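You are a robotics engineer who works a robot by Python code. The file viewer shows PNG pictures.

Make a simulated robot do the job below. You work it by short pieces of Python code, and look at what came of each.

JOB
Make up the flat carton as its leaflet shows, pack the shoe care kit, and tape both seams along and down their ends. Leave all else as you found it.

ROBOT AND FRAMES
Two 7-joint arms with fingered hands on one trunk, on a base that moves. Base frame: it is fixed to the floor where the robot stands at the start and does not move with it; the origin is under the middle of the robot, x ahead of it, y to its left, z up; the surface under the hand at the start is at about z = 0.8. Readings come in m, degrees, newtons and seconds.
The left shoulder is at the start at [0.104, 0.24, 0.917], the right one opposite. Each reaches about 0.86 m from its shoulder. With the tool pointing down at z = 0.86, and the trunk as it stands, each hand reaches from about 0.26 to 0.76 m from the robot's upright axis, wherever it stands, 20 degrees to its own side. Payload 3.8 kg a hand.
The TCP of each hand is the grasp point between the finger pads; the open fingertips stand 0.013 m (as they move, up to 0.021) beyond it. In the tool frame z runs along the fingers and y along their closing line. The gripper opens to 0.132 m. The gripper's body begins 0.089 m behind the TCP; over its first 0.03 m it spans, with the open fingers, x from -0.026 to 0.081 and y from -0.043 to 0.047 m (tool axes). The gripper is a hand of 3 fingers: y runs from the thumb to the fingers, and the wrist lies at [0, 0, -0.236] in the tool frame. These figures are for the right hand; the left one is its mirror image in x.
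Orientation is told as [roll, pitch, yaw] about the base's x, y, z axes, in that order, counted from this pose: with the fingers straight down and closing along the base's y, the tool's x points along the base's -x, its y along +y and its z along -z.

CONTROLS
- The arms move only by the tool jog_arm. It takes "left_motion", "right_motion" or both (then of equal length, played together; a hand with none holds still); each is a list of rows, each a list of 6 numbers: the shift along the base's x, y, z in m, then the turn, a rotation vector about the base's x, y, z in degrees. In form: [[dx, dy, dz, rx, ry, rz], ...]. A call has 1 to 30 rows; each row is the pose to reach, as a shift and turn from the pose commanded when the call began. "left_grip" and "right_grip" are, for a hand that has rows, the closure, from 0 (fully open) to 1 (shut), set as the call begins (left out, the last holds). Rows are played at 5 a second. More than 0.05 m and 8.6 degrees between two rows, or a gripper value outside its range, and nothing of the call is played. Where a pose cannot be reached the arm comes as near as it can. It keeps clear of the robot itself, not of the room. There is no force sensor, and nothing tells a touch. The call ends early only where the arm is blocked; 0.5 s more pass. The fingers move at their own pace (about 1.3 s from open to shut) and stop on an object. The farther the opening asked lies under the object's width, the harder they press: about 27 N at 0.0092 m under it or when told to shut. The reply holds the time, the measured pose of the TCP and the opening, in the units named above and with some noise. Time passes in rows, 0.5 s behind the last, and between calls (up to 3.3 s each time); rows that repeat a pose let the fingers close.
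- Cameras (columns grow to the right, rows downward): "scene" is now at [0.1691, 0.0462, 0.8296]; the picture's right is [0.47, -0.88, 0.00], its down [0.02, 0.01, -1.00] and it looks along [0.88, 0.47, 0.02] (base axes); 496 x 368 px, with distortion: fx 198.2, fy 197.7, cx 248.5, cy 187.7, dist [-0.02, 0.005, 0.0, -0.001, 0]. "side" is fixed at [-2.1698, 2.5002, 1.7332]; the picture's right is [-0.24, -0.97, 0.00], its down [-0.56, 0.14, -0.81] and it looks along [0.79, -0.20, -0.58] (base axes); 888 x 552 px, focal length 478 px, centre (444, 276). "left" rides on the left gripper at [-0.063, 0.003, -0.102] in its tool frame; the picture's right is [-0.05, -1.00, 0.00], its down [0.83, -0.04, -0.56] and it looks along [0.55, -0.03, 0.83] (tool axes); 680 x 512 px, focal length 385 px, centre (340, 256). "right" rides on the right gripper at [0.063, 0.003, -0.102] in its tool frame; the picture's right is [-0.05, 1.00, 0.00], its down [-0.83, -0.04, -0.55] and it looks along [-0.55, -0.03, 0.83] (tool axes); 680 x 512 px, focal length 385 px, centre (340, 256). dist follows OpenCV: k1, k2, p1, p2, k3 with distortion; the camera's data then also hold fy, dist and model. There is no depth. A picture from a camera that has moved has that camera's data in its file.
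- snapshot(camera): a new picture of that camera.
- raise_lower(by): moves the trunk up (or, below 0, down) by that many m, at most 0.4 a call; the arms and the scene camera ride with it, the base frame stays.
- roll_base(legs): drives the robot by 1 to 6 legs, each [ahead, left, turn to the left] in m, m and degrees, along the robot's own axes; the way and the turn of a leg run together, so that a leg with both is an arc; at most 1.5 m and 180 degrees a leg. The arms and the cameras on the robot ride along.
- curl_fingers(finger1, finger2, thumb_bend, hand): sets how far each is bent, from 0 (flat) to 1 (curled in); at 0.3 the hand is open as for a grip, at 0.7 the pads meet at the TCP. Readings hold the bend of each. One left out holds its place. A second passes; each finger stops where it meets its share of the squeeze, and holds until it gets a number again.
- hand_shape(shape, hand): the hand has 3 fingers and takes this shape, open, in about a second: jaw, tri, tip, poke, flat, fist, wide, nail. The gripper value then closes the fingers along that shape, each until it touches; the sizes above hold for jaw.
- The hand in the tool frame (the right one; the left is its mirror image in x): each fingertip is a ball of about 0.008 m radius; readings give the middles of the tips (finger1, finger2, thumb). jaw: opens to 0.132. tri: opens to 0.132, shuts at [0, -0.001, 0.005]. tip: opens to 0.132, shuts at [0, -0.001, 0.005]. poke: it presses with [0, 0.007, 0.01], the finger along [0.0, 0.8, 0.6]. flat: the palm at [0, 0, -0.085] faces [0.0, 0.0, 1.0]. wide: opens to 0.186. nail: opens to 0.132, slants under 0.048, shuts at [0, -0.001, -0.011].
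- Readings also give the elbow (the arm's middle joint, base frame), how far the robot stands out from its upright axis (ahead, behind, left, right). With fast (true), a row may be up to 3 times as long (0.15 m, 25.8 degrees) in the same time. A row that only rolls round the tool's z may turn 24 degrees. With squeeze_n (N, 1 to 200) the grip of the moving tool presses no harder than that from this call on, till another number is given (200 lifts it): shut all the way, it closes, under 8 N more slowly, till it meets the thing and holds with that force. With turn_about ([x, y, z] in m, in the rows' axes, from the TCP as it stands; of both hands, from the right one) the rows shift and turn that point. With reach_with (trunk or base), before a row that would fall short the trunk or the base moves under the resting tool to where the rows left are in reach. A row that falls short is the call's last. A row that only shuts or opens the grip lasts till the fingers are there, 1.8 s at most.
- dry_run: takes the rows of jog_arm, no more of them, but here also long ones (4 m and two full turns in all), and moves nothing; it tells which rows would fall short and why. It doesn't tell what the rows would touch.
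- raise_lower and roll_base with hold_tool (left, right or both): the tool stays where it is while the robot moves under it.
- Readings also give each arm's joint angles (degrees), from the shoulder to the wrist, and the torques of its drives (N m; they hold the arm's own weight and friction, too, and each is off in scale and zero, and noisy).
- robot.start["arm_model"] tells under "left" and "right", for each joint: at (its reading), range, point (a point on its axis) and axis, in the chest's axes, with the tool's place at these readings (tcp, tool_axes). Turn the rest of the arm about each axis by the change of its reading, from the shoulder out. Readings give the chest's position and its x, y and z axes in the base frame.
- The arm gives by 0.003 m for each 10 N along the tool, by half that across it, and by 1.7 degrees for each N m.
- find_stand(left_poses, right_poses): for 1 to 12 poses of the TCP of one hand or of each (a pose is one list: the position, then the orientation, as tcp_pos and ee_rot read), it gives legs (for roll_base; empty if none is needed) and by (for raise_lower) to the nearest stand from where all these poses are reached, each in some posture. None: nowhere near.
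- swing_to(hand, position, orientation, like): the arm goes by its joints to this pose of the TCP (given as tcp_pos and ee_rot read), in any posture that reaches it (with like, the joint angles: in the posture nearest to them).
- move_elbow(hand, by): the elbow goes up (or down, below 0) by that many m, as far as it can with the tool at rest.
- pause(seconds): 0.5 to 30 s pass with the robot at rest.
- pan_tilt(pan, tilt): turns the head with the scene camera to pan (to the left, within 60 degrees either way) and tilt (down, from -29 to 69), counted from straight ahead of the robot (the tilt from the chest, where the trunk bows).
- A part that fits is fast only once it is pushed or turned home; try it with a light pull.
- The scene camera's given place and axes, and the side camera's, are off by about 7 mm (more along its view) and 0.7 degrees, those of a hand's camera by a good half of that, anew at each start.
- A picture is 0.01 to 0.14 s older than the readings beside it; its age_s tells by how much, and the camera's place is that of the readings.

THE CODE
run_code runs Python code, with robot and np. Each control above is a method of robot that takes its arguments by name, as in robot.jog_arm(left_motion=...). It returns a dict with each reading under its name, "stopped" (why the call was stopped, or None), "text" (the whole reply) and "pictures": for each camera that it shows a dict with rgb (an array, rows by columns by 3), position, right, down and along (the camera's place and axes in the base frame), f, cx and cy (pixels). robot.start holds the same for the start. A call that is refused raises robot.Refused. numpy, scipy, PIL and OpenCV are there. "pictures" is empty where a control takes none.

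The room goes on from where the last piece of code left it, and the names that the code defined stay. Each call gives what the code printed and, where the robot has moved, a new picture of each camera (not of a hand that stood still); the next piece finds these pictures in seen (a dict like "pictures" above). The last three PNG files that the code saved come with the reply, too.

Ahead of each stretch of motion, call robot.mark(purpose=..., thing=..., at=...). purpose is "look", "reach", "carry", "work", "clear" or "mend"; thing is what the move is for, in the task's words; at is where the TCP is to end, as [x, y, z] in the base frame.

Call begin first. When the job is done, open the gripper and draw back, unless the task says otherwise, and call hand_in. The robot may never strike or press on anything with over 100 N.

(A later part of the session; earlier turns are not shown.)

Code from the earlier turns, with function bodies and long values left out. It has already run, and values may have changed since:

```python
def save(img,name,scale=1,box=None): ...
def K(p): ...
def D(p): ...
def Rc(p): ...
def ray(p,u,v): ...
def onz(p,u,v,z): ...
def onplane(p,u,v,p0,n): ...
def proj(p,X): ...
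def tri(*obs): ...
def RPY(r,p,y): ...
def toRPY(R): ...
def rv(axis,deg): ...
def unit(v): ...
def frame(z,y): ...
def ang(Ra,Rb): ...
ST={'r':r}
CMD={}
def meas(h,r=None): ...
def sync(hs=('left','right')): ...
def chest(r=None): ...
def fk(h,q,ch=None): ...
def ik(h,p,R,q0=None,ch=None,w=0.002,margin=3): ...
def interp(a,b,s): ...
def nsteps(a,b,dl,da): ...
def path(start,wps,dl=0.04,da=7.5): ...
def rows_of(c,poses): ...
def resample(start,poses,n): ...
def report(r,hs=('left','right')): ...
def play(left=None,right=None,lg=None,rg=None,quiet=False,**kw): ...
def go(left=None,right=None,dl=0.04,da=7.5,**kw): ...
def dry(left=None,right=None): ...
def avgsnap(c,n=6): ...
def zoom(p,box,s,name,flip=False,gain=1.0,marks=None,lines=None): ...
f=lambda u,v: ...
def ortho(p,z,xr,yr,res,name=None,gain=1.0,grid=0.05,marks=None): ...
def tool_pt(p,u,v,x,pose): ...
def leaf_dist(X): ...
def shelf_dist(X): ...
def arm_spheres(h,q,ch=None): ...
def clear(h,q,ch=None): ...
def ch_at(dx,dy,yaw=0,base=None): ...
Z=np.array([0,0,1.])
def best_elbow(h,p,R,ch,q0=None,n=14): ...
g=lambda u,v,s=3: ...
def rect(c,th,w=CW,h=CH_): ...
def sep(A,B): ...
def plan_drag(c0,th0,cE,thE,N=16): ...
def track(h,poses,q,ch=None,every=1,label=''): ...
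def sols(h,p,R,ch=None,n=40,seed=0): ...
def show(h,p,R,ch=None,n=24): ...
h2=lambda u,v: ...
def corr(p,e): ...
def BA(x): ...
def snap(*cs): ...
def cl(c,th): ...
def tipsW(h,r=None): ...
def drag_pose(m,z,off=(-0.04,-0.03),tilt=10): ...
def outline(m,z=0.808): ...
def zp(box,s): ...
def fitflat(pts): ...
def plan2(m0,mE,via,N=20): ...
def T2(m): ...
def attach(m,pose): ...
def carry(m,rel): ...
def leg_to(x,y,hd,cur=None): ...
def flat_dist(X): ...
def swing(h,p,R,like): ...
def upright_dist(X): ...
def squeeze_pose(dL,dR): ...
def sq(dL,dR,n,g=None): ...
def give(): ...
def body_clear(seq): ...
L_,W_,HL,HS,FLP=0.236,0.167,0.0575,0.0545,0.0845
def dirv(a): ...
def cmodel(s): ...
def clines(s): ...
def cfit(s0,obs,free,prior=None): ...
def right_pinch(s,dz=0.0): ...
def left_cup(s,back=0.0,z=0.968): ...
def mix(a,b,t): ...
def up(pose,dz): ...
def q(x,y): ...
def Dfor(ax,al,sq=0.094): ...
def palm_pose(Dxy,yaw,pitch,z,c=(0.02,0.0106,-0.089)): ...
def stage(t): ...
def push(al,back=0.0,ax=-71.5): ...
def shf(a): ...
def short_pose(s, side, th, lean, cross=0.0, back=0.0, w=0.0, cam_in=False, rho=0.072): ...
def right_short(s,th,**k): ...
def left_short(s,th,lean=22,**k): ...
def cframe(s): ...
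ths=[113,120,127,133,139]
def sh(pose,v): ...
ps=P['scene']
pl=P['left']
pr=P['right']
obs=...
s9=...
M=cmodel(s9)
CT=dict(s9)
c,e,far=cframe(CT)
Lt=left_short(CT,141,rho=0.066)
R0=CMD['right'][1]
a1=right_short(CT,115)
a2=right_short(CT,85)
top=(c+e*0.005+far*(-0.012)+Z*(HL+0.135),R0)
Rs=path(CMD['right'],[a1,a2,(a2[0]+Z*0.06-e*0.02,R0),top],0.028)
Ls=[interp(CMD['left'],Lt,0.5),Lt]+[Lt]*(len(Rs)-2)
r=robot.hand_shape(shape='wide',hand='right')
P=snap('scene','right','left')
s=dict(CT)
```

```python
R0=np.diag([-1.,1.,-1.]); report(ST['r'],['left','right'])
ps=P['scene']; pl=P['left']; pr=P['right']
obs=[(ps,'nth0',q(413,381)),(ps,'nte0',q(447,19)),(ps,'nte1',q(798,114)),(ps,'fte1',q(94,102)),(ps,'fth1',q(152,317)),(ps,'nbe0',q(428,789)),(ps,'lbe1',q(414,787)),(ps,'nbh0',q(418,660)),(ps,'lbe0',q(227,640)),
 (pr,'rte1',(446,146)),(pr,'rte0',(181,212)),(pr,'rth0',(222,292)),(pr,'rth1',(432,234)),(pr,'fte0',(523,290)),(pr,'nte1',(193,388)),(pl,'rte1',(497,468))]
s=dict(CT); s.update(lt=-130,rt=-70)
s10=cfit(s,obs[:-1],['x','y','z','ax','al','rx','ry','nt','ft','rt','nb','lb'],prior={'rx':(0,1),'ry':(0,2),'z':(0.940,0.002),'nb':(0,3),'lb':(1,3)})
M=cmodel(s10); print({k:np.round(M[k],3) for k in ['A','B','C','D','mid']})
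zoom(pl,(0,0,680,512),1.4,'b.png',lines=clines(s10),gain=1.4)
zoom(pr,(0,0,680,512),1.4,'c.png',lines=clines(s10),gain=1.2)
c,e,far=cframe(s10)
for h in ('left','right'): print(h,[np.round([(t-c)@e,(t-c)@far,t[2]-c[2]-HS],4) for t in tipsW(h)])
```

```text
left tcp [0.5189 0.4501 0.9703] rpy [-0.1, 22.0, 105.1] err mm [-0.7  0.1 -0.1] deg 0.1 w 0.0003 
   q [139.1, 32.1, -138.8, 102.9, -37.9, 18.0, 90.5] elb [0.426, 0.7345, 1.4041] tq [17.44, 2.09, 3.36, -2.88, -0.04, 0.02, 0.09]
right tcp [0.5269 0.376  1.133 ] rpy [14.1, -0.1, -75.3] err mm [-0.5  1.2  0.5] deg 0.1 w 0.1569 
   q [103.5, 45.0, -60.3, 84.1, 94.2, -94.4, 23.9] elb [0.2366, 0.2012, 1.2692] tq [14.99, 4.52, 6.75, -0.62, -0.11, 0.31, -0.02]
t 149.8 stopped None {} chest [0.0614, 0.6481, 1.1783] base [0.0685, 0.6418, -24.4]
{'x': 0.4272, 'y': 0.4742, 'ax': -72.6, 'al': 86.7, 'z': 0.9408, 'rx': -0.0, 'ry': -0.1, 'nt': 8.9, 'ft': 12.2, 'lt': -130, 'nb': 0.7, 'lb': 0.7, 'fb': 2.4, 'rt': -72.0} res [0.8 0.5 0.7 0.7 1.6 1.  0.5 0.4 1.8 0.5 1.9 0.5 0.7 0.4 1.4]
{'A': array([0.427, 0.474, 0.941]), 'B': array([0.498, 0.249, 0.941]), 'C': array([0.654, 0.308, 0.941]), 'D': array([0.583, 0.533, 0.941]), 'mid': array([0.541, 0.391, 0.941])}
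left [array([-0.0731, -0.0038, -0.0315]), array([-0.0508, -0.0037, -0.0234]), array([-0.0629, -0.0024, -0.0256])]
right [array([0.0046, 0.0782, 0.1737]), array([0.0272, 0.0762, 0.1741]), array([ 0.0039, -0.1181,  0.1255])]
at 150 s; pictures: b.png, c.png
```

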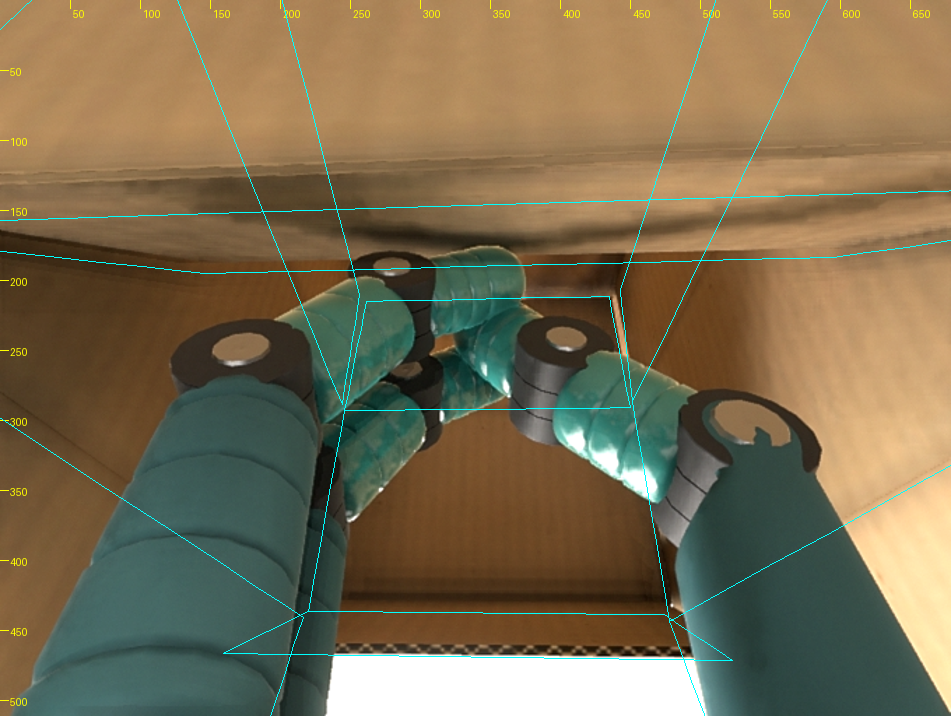

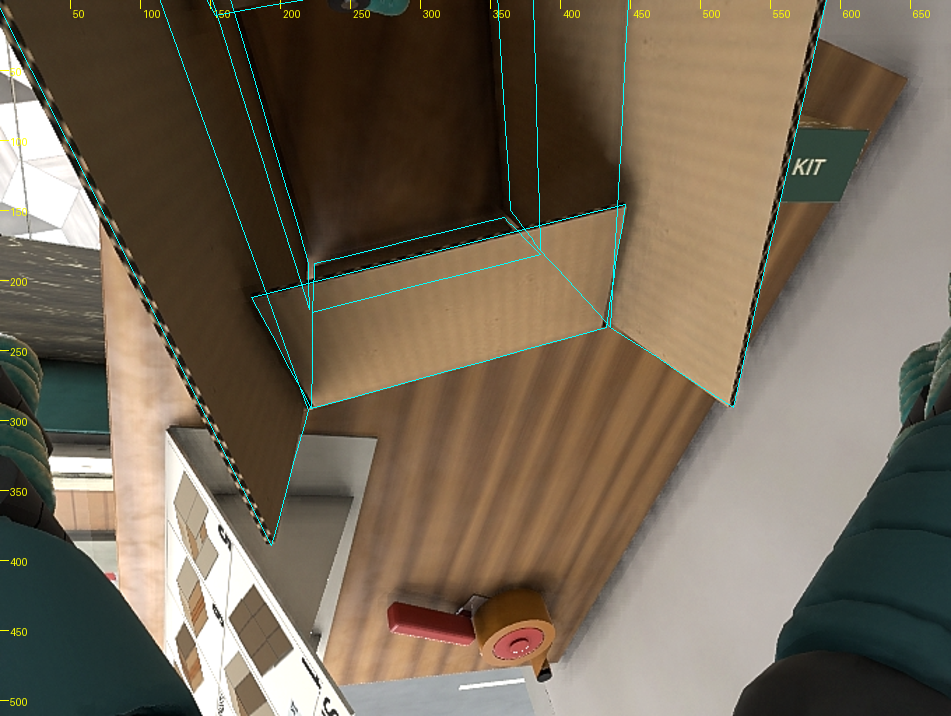

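```python
CT=dict(s10); CT.update(z=0.940,rx=0,ry=0)
c,e,far=cframe(CT); e=dirv(CT['ax']); far=np.cross(Z,e)
def straddle(wth,h,cross,s=0.012):
    zt=-Z*np.cos(np.radians(cross))+far*np.sin(np.radians(cross)); R=frame(zt,np.cross(zt,-e))
    tip=c+e*s+far*wth+Z*(HL+h); return tip-R@np.array([0,-0.1005,-0.0125]),R
W1=[straddle(-0.113,0.095,14),straddle(-0.110,0.069,14),straddle(-0.099,0.068,12),straddle(-0.088,0.069,8),straddle(-0.087,0.069,4),straddle(-0.089,0.068,0),straddle(-0.0985,0.067,0)]
print(dry(right=W1))
robot.mark(purpose='reach',thing='long flaps of the carton',at=[float(v) for v in W1[-1][0]])
r=play(right=W1)
P=snap('scene','right','left')
s=dict(CT); s.update(nt=0,ft=5)
zoom(P['scene'],(100,0,420,300),3,'a.png',lines=clines(s))
zoom(P['right'],(0,0,680,512),1.4,'c.png',lines=clines(s),gain=1.2)
```

```text
every row is in reach
right fingertips at the last pose, as now bent (base frame): [[0.64, 0.422, 1.065], [0.647, 0.399, 1.065], [0.45, 0.35, 1.067]]
right tcp [0.549  0.3812 1.0597] rpy [2.1, 0.1, -72.7] err mm [2.9 0.8 7.7] deg 2.1 w 0.186 
   q [102.1, 33.2, -66.7, 67.2, 93.5, -97.8, 14.2] elb [0.2767, 0.25, 1.2433] tq [9.81, 3.07, 0.93, 0.57, 0.51, -1.86, -0.1]
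t 151.7 stopped None {} chest [0.0608, 0.6476, 1.1795] base [0.0685, 0.6418, -24.4]
at 152 s; pictures: scene, right, side, a.png, c.png
```

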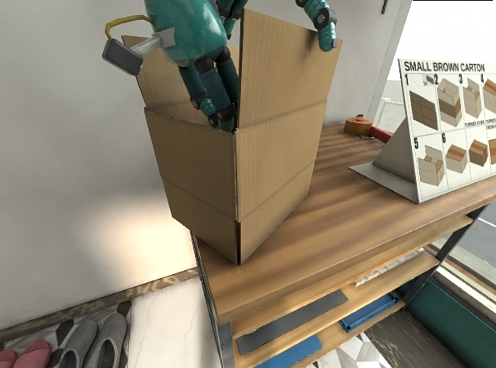

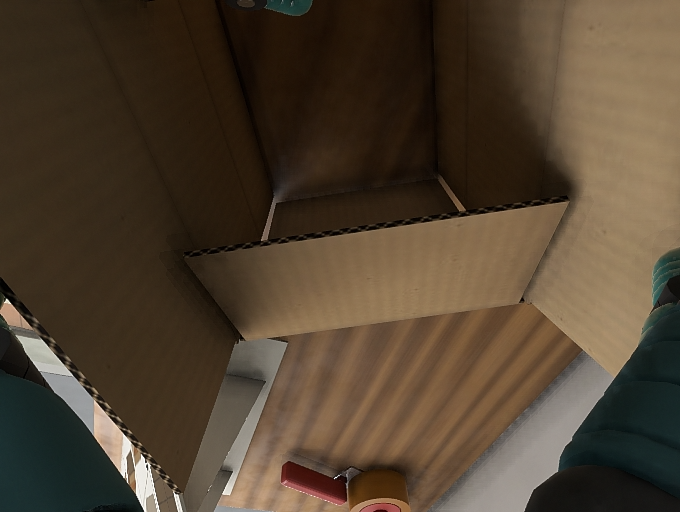

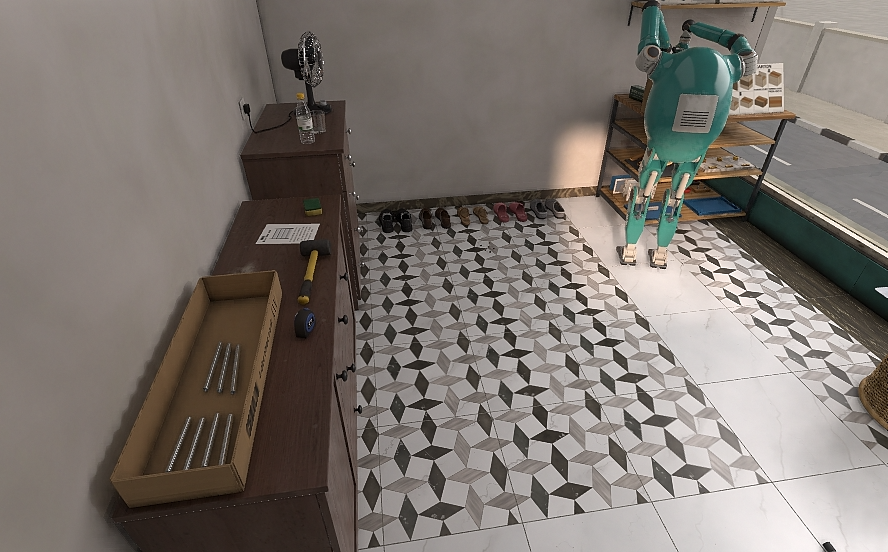

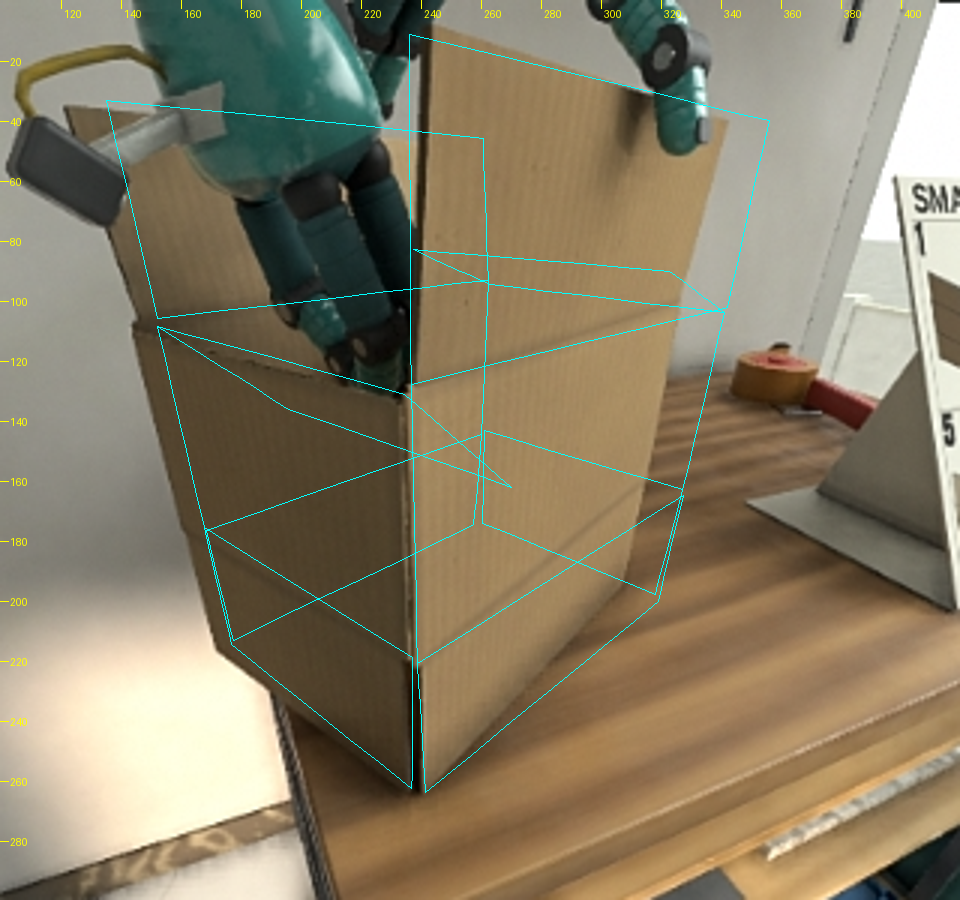

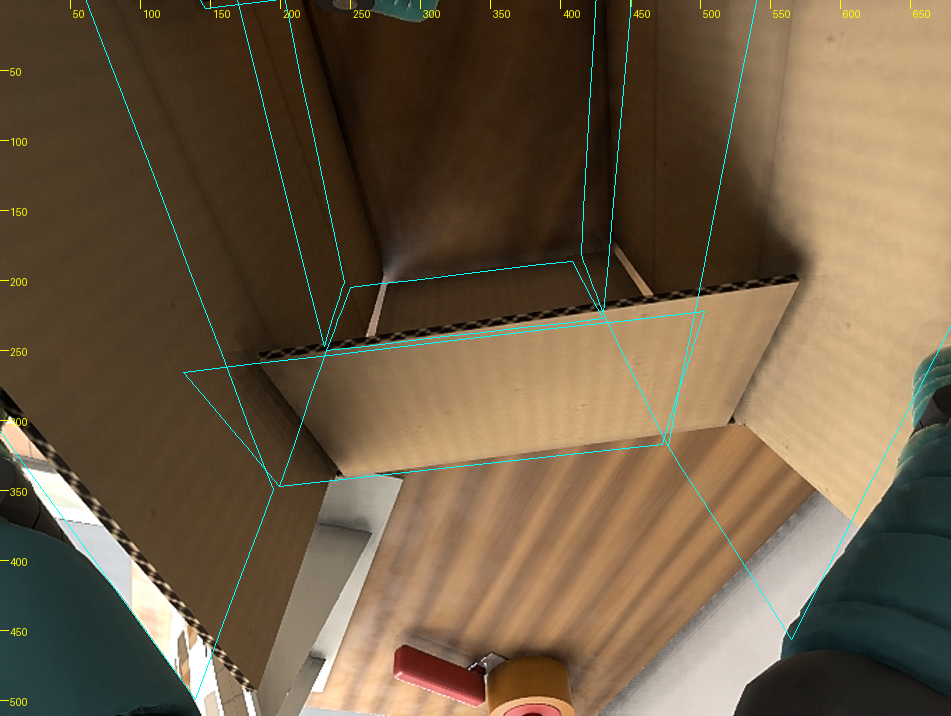

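```python
ps=P['scene']; pl=P['left']; pr=P['right']
obs=[(ps,'nth0',q(409,387)),(ps,'nte1',q(729,121)),(ps,'fte1',q(65,106)),(ps,'fth1',q(134,322)),(ps,'nbe0',q(424,792)),(ps,'lbe1',q(410,790)),(ps,'nbh0',q(415,664)),(ps,'lbe0',q(218,650)),
 (pr,'rte1',(568,198)),(pr,'rte0',(185,254)),(pr,'rth0',(243,341)),(pr,'rth1',(522,301)),(pr,'nte1',(181,493))]
s=dict(CT); s.update(ax=-67)
s11=cfit(s,obs,['x','y','z','ax','al','rx','ry','nt','ft','rt','nb','lb'],prior={'rx':(0,2),'ry':(0,2),'z':(0.940,0.002),'nb':(0,3),'lb':(1,3)})
M=cmodel(s11); print({k:np.round(M[k],3) for k in ['A','B','C','D','mid']})
zoom(pl,(0,0,680,512),1.4,'b.png',lines=clines(s11),gain=1.4)
zoom(pr,(0,0,680,512),1.4,'c.png',lines=clines(s11),gain=1.2)
c1=M['mid']; e1=dirv(s11['ax']); f1=np.cross(Z,e1)
for h in ('left','right'): print(h,[np.round([(t-c1)@e1,(t-c1)@f1,t[2]-c1[2]-HL],4) for t in tipsW(h)])
for k in ('fte0','nte0'): t=M[k]; print(k,np.round([(t-c1)@e1,(t-c1)@f1,t[2]-c1[2]-HL],4))
```

```text
{'x': 0.4263, 'y': 0.4762, 'ax': -65.7, 'al': 91.4, 'z': 0.9406, 'rx': 0.2, 'ry': -0.2, 'nt': 6.2, 'ft': 14.9, 'lt': -130, 'nb': 0.8, 'lb': 0.7, 'fb': 2.4, 'rt': -72.0} res [0.8 0.3 0.6 1.8 0.8 0.4 0.5 0.7 0.8 1.  0.9 1.2 0.1]
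{'A': array([0.426, 0.476, 0.94 ]), 'B': array([0.524, 0.261, 0.941]), 'C': array([0.677, 0.326, 0.941]), 'D': array([0.58 , 0.541, 0.94 ]), 'mid': array([0.552, 0.401, 0.941])}
left [array([-0.0695, -0.0096, -0.0347]), array([-0.0474, -0.0119, -0.0265]), array([-0.0593, -0.0094, -0.0287])]
right [array([0.0187, 0.0966, 0.0836]), array([0.0414, 0.089 , 0.078 ]), array([ 0.0049, -0.1124,  0.074 ])]
fte0 [0.1175 0.1063 0.0824]
nte0 [-0.1186 -0.0944  0.0833]
at 152 s; pictures: b.png, c.png
```

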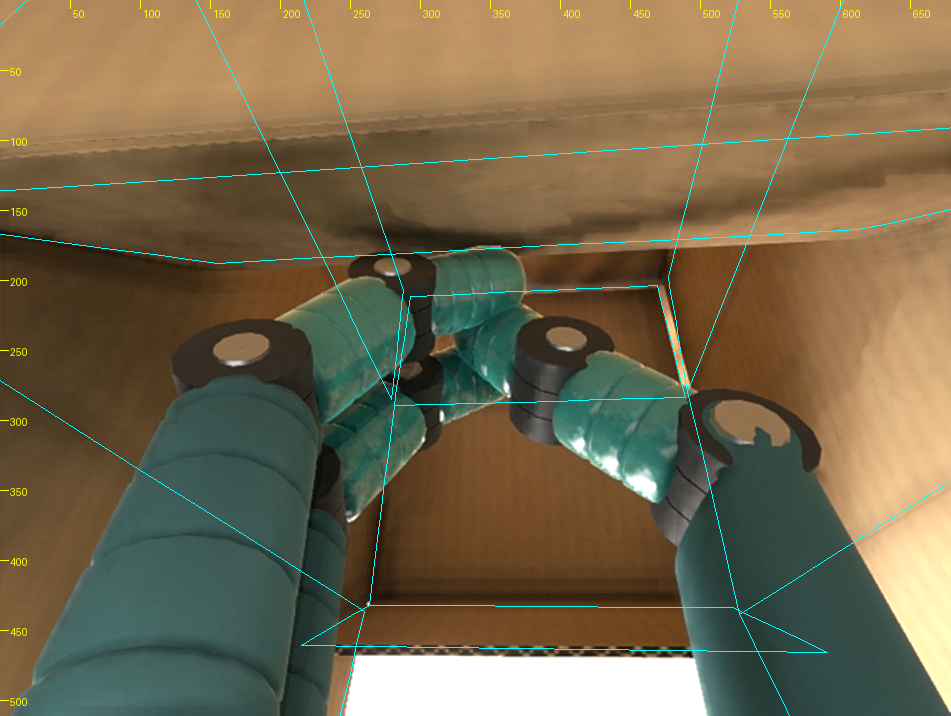

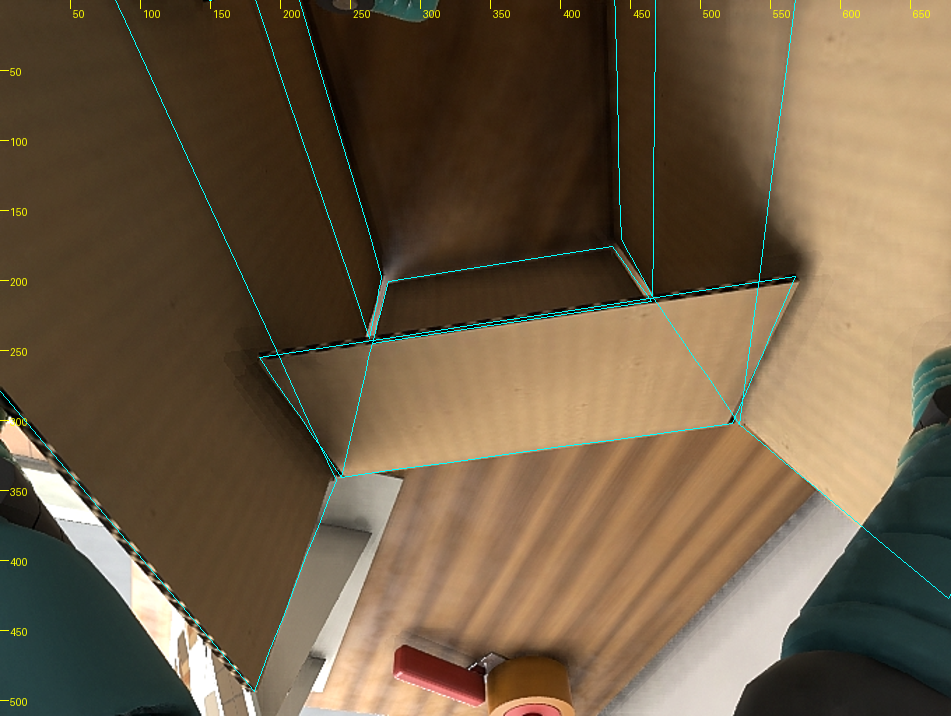

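```python
CT=dict(s11); CT.update(z=0.940,rx=0,ry=0)
c=cmodel(CT)['mid']; e=dirv(CT['ax']); far=np.cross(Z,e)
def straddle(wth,h,cross,s=0.012,yaw=0):
    fy=dirv(CT['ax']+90+yaw); ex=dirv(CT['ax']+yaw)
    zt=-Z*np.cos(np.radians(cross))+fy*np.sin(np.radians(cross)); R=frame(zt,np.cross(zt,-ex))
    tip=c+e*s+far*wth+Z*(HL+h); return tip-R@np.array([0,-0.1005,-0.0125]),R
W1=[straddle(-0.112,0.074,6,0.003,-8),straddle(-0.111,0.072,12,-0.012,-13),straddle(-0.110,0.070,14,-0.028,-19),straddle(-0.106,0.069,14,-0.045,-26)]
W2=[straddle(w,0.067,15,-0.045,-26) for w in (-0.097,-0.088,-0.079,-0.070)]
tipL=tipsW('left')[0]; Rt=rv(e,-16)
print('tilt check',(Rt@Z)@far)
Lt2=(tipL+Rt@(CMD['left'][0]-tipL),Rt@CMD['left'][1])
Ls=[interp(CMD['left'],Lt2,(i+1)/4) for i in range(4)]+[Lt2]*4
print(dry(left=Ls,right=W1+W2))
robot.mark(purpose='mend',thing='long flaps of the carton',at=[float(v) for v in W2[-1][0]])
r=play(left=Ls,right=W1+W2)
P=snap('scene','right','left')
s=dict(CT); s.update(nt=-19,ft=13,rt=-85)
zoom(P['scene'],(100,0,420,300),3,'a.png',lines=clines(s))
zoom(P['right'],(0,0,680,512),1.4,'c.png',lines=clines(s),gain=1.2)
```

```text
tilt check 0.27563735581699916
every row is in reach
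left fingertips at the last pose, as now bent (base frame): [[0.515, 0.46, 0.964], [0.524, 0.439, 0.971], [0.521, 0.45, 0.969]]
right fingertips at the last pose, as now bent (base frame): [[0.666, 0.42, 1.119], [0.665, 0.396, 1.119], [0.468, 0.413, 1.069]]
left tcp [0.5203 0.451  0.9703] rpy [17.1, 23.8, 111.7] err mm [-1.   0.3  0.3] deg 0.2 w 0.0003 
   q [123.8, 45.3, -124.4, 97.2, -32.5, 28.7, 77.8] elb [0.4824, 0.8011, 1.3433] tq [19.58, 1.61, 6.36, -2.65, 0.04, -0.23, 0.09]
right tcp [0.5702 0.409  1.0805] rpy [14.9, -0.1, -91.8] err mm [ 0.4 -1.5  2.1] deg 0.2 w 0.1861 
   q [103.3, 35.5, -66.2, 78.1, 87.1, -89.3, 42.1] elb [0.272, 0.2415, 1.2502] tq [15.54, 4.6, 6.5, -0.9, -0.29, 0.43, -0.01]
t 156.3 stopped None {} chest [0.0612, 0.6467, 1.1792] base [0.0685, 0.6418, -24.4]
at 156 s; pictures: scene, right, left, side, a.png, c.png
```

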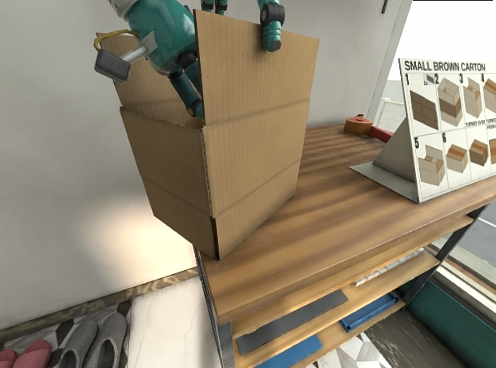

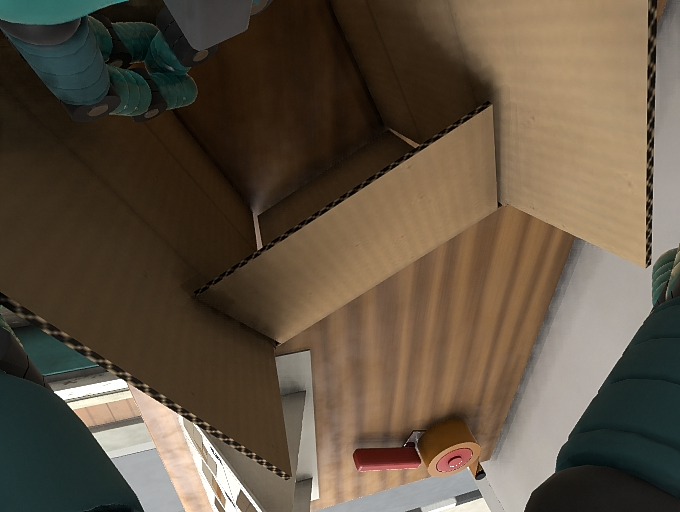

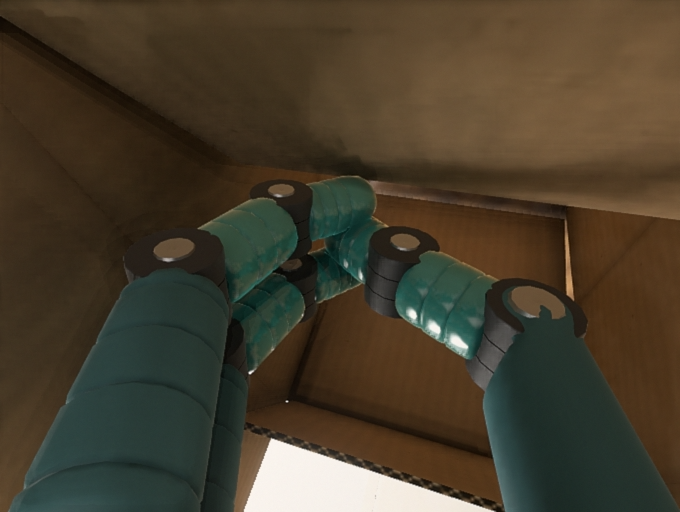

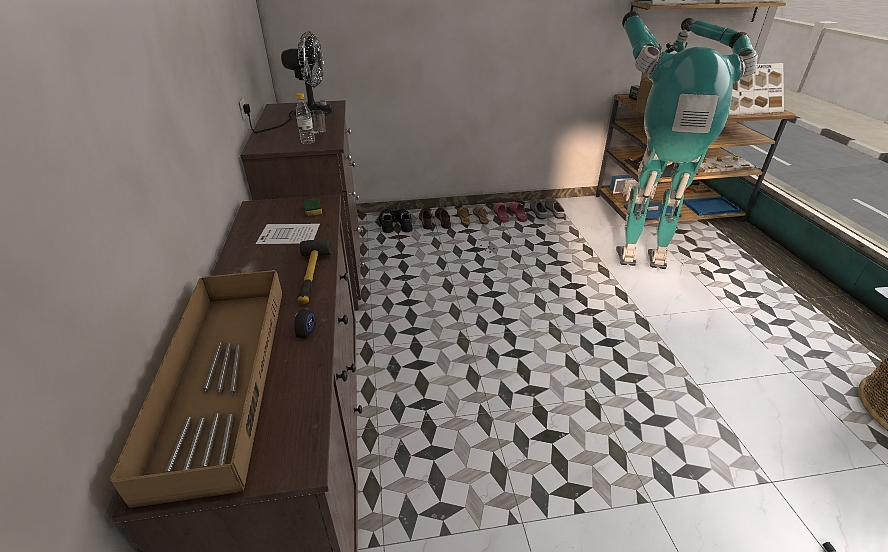

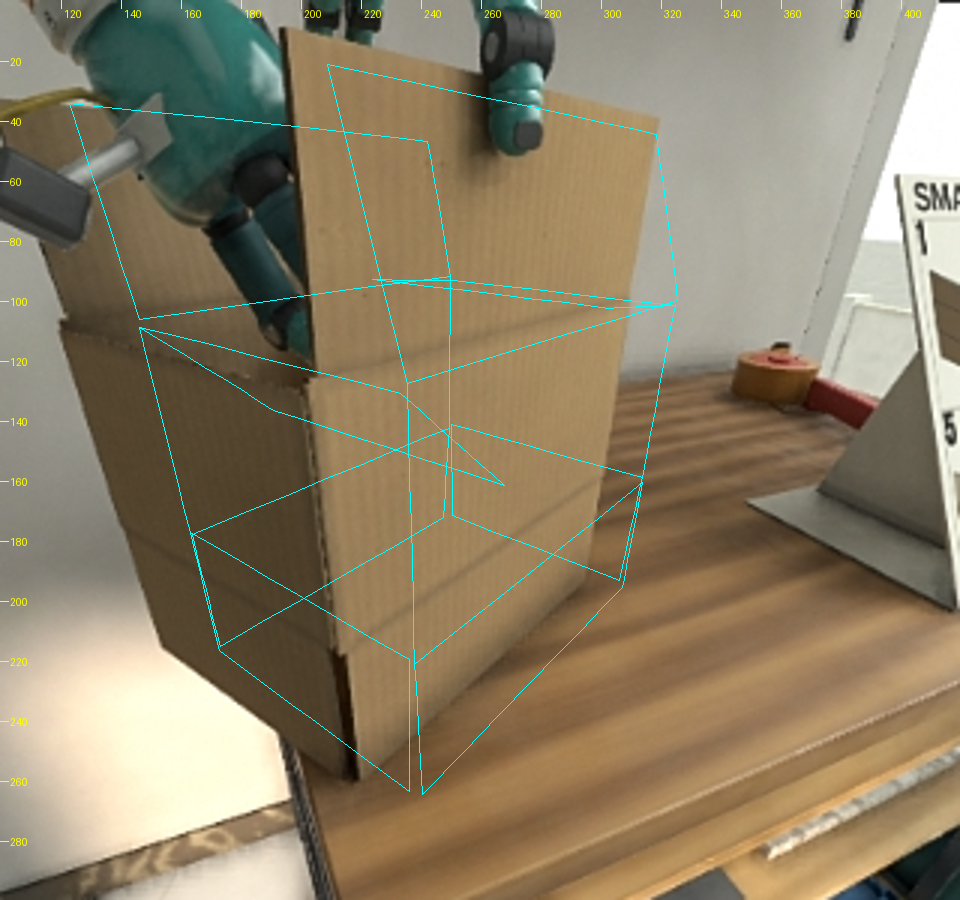

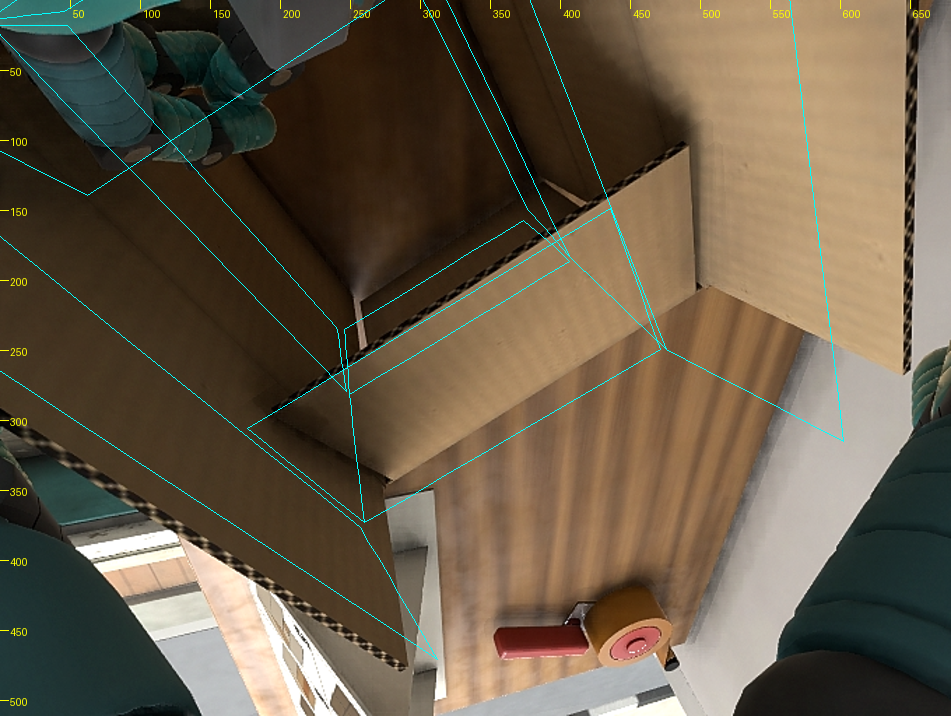

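```python
ps=P['scene']; pl=P['left']; pr=P['right']
obs=[(ps,'nth0',q(311,379)),(ps,'nte1',q(659,118)),(ps,'nte0',q(289,28)),(ps,'fth1',q(61,319)),(ps,'nbe0',q(360,780)),(ps,'lbe1',q(346,779)),(ps,'nbh0',q(342,654)),(ps,'lbe0',q(163,646)),
 (pr,'rte1',(490,102)),(pr,'rte0',(194,294)),(pr,'rth0',(278,344)),(pr,'rth1',(498,204)),(pr,'nte1',(290,477)),(pr,'fte0',(648,267))]
s=dict(CT); s.update(y=CT['y']+0.025,x=CT['x']+0.02,nt=0)
s12=cfit(s,obs,['x','y','z','ax','al','rx','ry','nt','ft','rt','nb','lb'],prior={'rx':(0,2),'ry':(0,2),'z':(0.940,0.002),'nb':(0,3),'lb':(1,3)})
M=cmodel(s12); print({k:np.round(M[k],3) for k in ['A','B','C','D','mid']})
zoom(ps,(60,0,380,300),3,'a.png',lines=clines(s12))
zoom(pl,(0,0,680,512),1.4,'b.png',lines=clines(s12),gain=1.4)
zoom(pr,(0,0,680,512),1.4,'c.png',lines=clines(s12),gain=1.2)
c1=M['mid']; e1=dirv(s12['ax']); f1=np.cross(Z,e1)
for h in ('left','right'): print(h,[np.round([(t-c1)@e1,(t-c1)@f1,t[2]-c1[2]-HL],4) for t in tipsW(h)])
for k in ('fte0','nte0','rte0','rte1'): t=M[k]; print(k,np.round([(t-c1)@e1,(t-c1)@f1,t[2]-c1[2]-HL],4))
```

```text
{'x': 0.4453, 'y': 0.5011, 'ax': -65.9, 'al': 88.8, 'z': 0.9414, 'rx': 0.4, 'ry': -0.3, 'nt': 2.0, 'ft': 9.2, 'lt': -130, 'nb': 0.1, 'lb': 0.8, 'fb': 2.4, 'rt': -71.4} res [0.4 0.9 0.4 1.2 0.6 0.3 0.3 0.5 0.8 0.8 1.3 3.5 0.8 0.4]
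{'A': array([0.445, 0.501, 0.94 ]), 'B': array([0.542, 0.286, 0.941]), 'C': array([0.693, 0.357, 0.943]), 'D': array([0.596, 0.573, 0.941]), 'mid': array([0.569, 0.429, 0.941])}
left [array([-0.0503, -0.0375, -0.0361]), array([-0.0282, -0.0377, -0.0263]), array([-0.0401, -0.0359, -0.0291])]
right [array([0.0507, 0.0844, 0.1209]), array([0.0707, 0.0732, 0.1205]), array([-0.0257, -0.0995,  0.0711])]
fte0 [0.1135 0.0974 0.0847]
nte0 [-0.115  -0.089   0.0832]
rte0 [ 0.0407 -0.0838  0.0236]
rte1 [0.0373 0.0792 0.0248]
at 156 s; pictures: a.png, b.png, c.png
```

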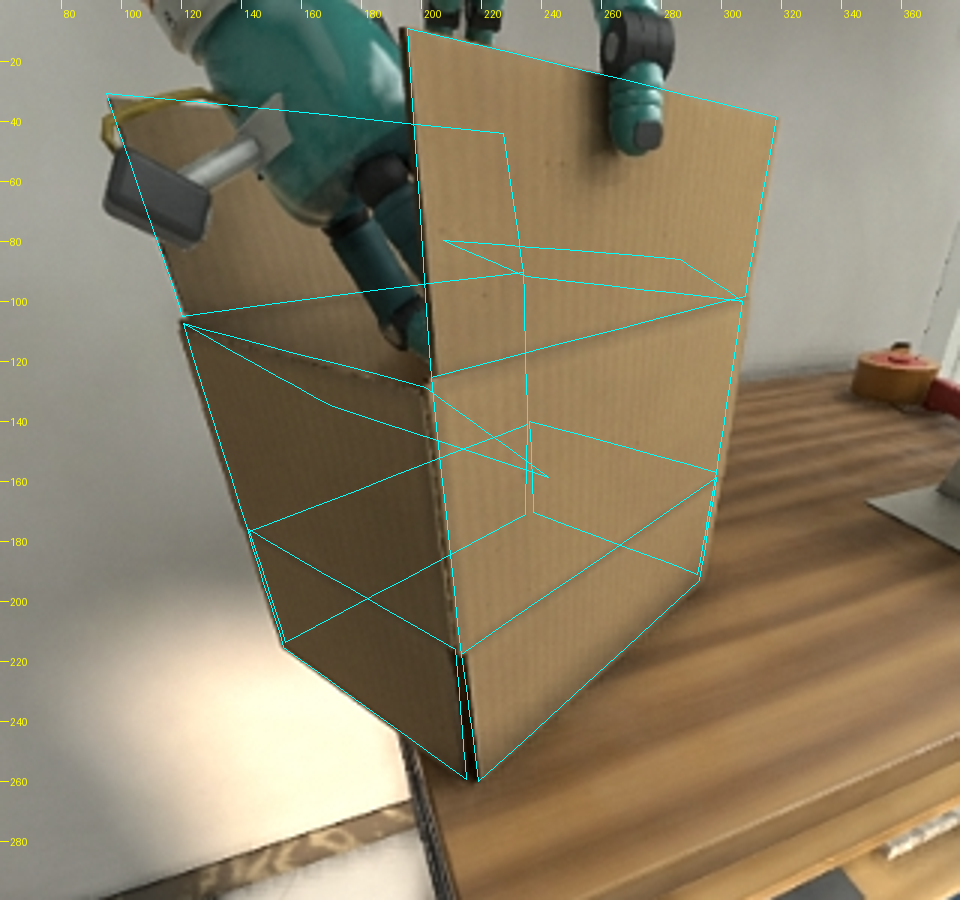

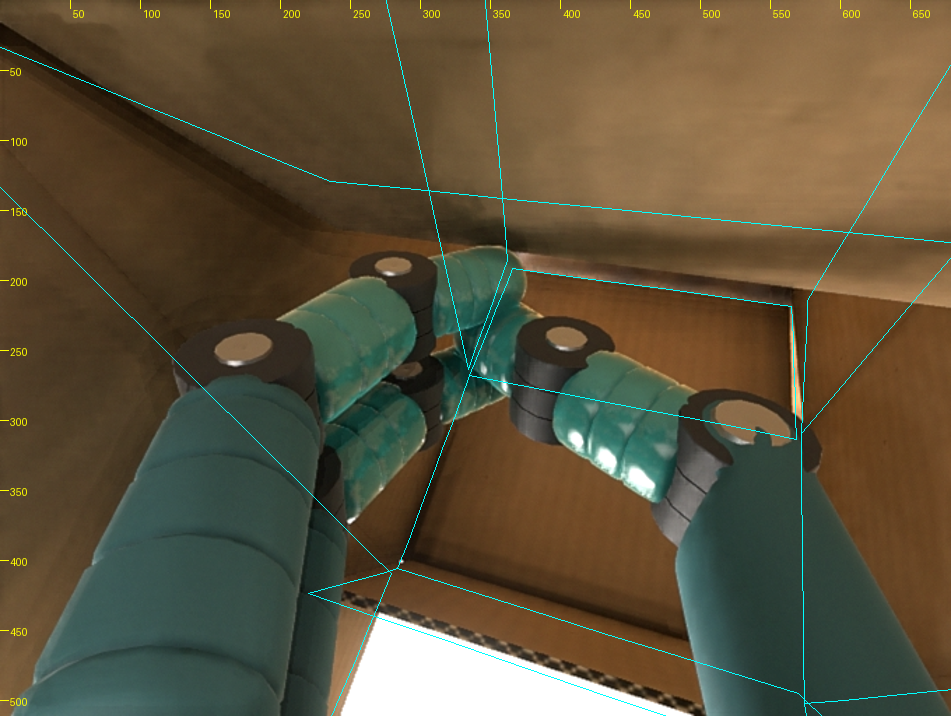

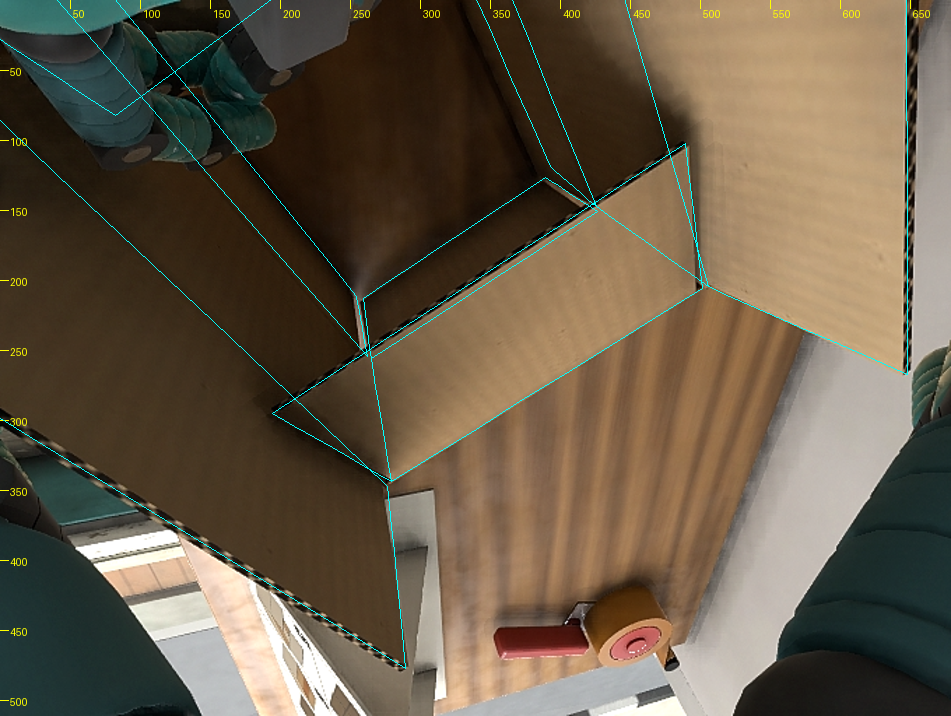

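```python
CT=dict(s12); CT.update(z=0.940,rx=0,ry=0)
c=cmodel(CT)['mid']; e=dirv(CT['ax']); far=np.cross(Z,e)
W1=[straddle(-0.0995,0.070,15,s,y) for s,y in ((-0.012,-19),(0.002,-12),(0.014,-6),(0.024,0))]
r=play(right=W1)
r=robot.curl_fingers(finger1=0.0,finger2=0.0,hand='right'); ST['r']=r; print(r['right_fingertips'],r['right_bend'])
P=snap('scene','right','left')
zoom(P['scene'],(60,0,380,300),3,'a.png',lines=clines(CT))
zoom(P['right'],(0,0,680,512),1.4,'c.png',lines=clines(CT),gain=1.2)
```

```text
right tcp [0.5813 0.4077 1.0828] rpy [14.9, -0.2, -65.9] err mm [1.8 0.2 1.4] deg 0.2 w 0.1861 
   q [101.5, 34.9, -63.0, 72.1, 90.6, -88.4, 10.5] elb [0.2703, 0.2403, 1.2399] tq [16.21, 5.13, 6.68, -0.7, -0.18, 0.5, -0.07]
t 159.5 stopped None {} chest [0.0614, 0.6466, 1.1792] base [0.0685, 0.6418, -24.4]
[[0.0124, 0.1042, -0.0128], [-0.012, 0.1035, -0.0126], [-0.0003, -0.1018, -0.0162]] [0.0, 0.0, 0.0]
at 161 s; pictures: scene, right, side, a.png, c.png
```

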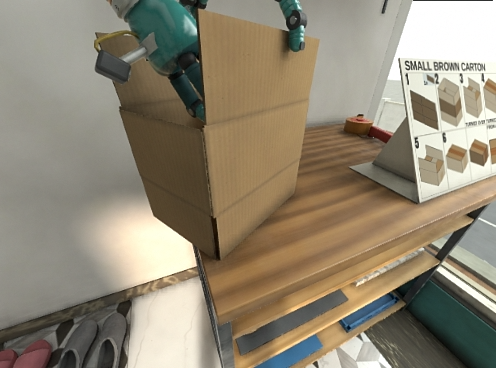

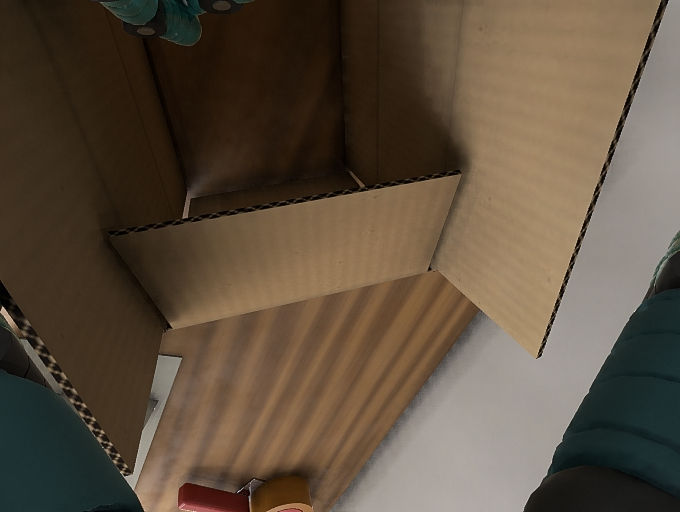

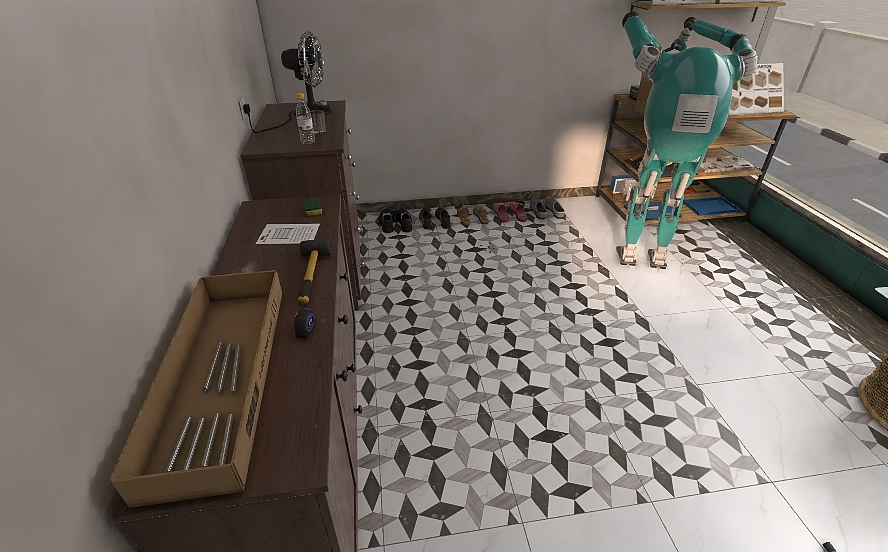

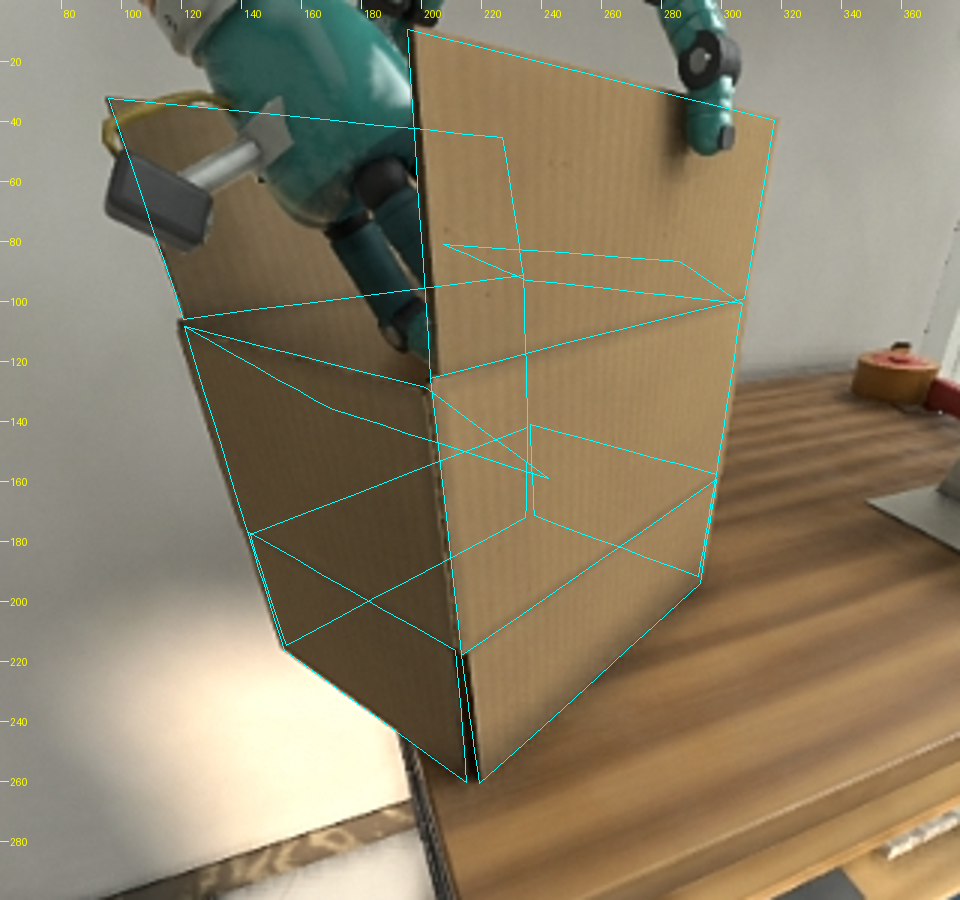

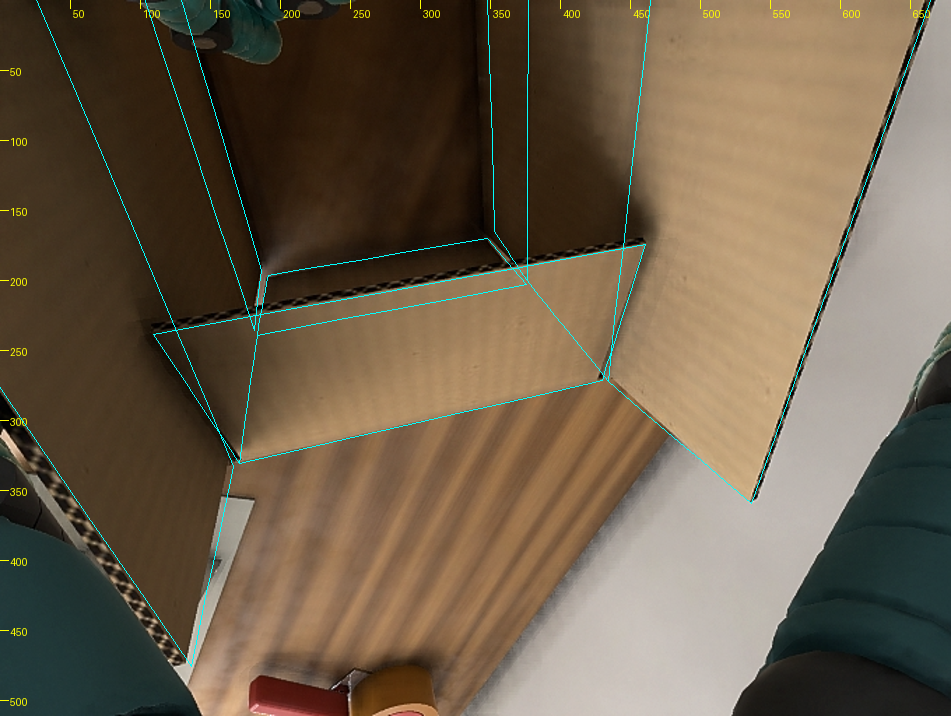

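```python
def straddle(wth,h,cross,s=0.024,yaw=0,th=(0,-0.1018,-0.016)):
    fy=dirv(CT['ax']+90+yaw); ex=dirv(CT['ax']+yaw)
    zt=-Z*np.cos(np.radians(cross))+fy*np.sin(np.radians(cross)); R=frame(zt,np.cross(zt,-ex))
    tip=c+e*s+far*wth+Z*(HL+h); return tip-R@np.array(th),R
print([np.round([(t-c)@e,(t-c)@far,t[2]-c[2]-HL],4) for t in tipsW('right')])
W1=[straddle(-0.098,0.072,10),straddle(-0.097,0.072,6),straddle(-0.097,0.071,2),straddle(-0.099,0.069,-1)]
print(dry(right=W1))
r=play(right=W1)
print([np.round([(t-c)@e,(t-c)@far,t[2]-c[2]-HL],4) for t in tipsW('right')])
P=snap('scene','right','left')
zoom(P['scene'],(60,0,380,300),3,'a.png',lines=clines(CT))
zoom(P['right'],(0,0,680,512),1.4,'c.png',lines=clines(CT),gain=1.2)
```

```text
[array([0.0123, 0.0998, 0.1247]), array([0.0367, 0.0992, 0.1243]), array([ 0.0246, -0.1001,  0.075 ])]
every row is in reach
right fingertips at the last pose, as now bent (base frame): [[0.672, 0.462, 1.061], [0.682, 0.44, 1.061], [0.489, 0.367, 1.068]]
right tcp [0.5857 0.4094 1.0604] rpy [2.3, -0.2, -66.0] err mm [ 4.6  1.2 11.7] deg 3.3 w 0.1982 
   q [105.2, 23.5, -67.2, 52.1, 91.8, -97.5, 2.6] elb [0.3024, 0.3057, 1.2436] tq [6.69, 1.94, -0.62, 0.56, 0.28, -1.86, -0.04]
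t 164.1 stopped None {} chest [0.061, 0.6476, 1.1785] base [0.0685, 0.6418, -24.4]
[array([0.0133, 0.1173, 0.0884]), array([0.0364, 0.1163, 0.089 ]), array([ 0.0249, -0.0952,  0.075 ])]
at 164 s; pictures: scene, right, side, a.png, c.png
```

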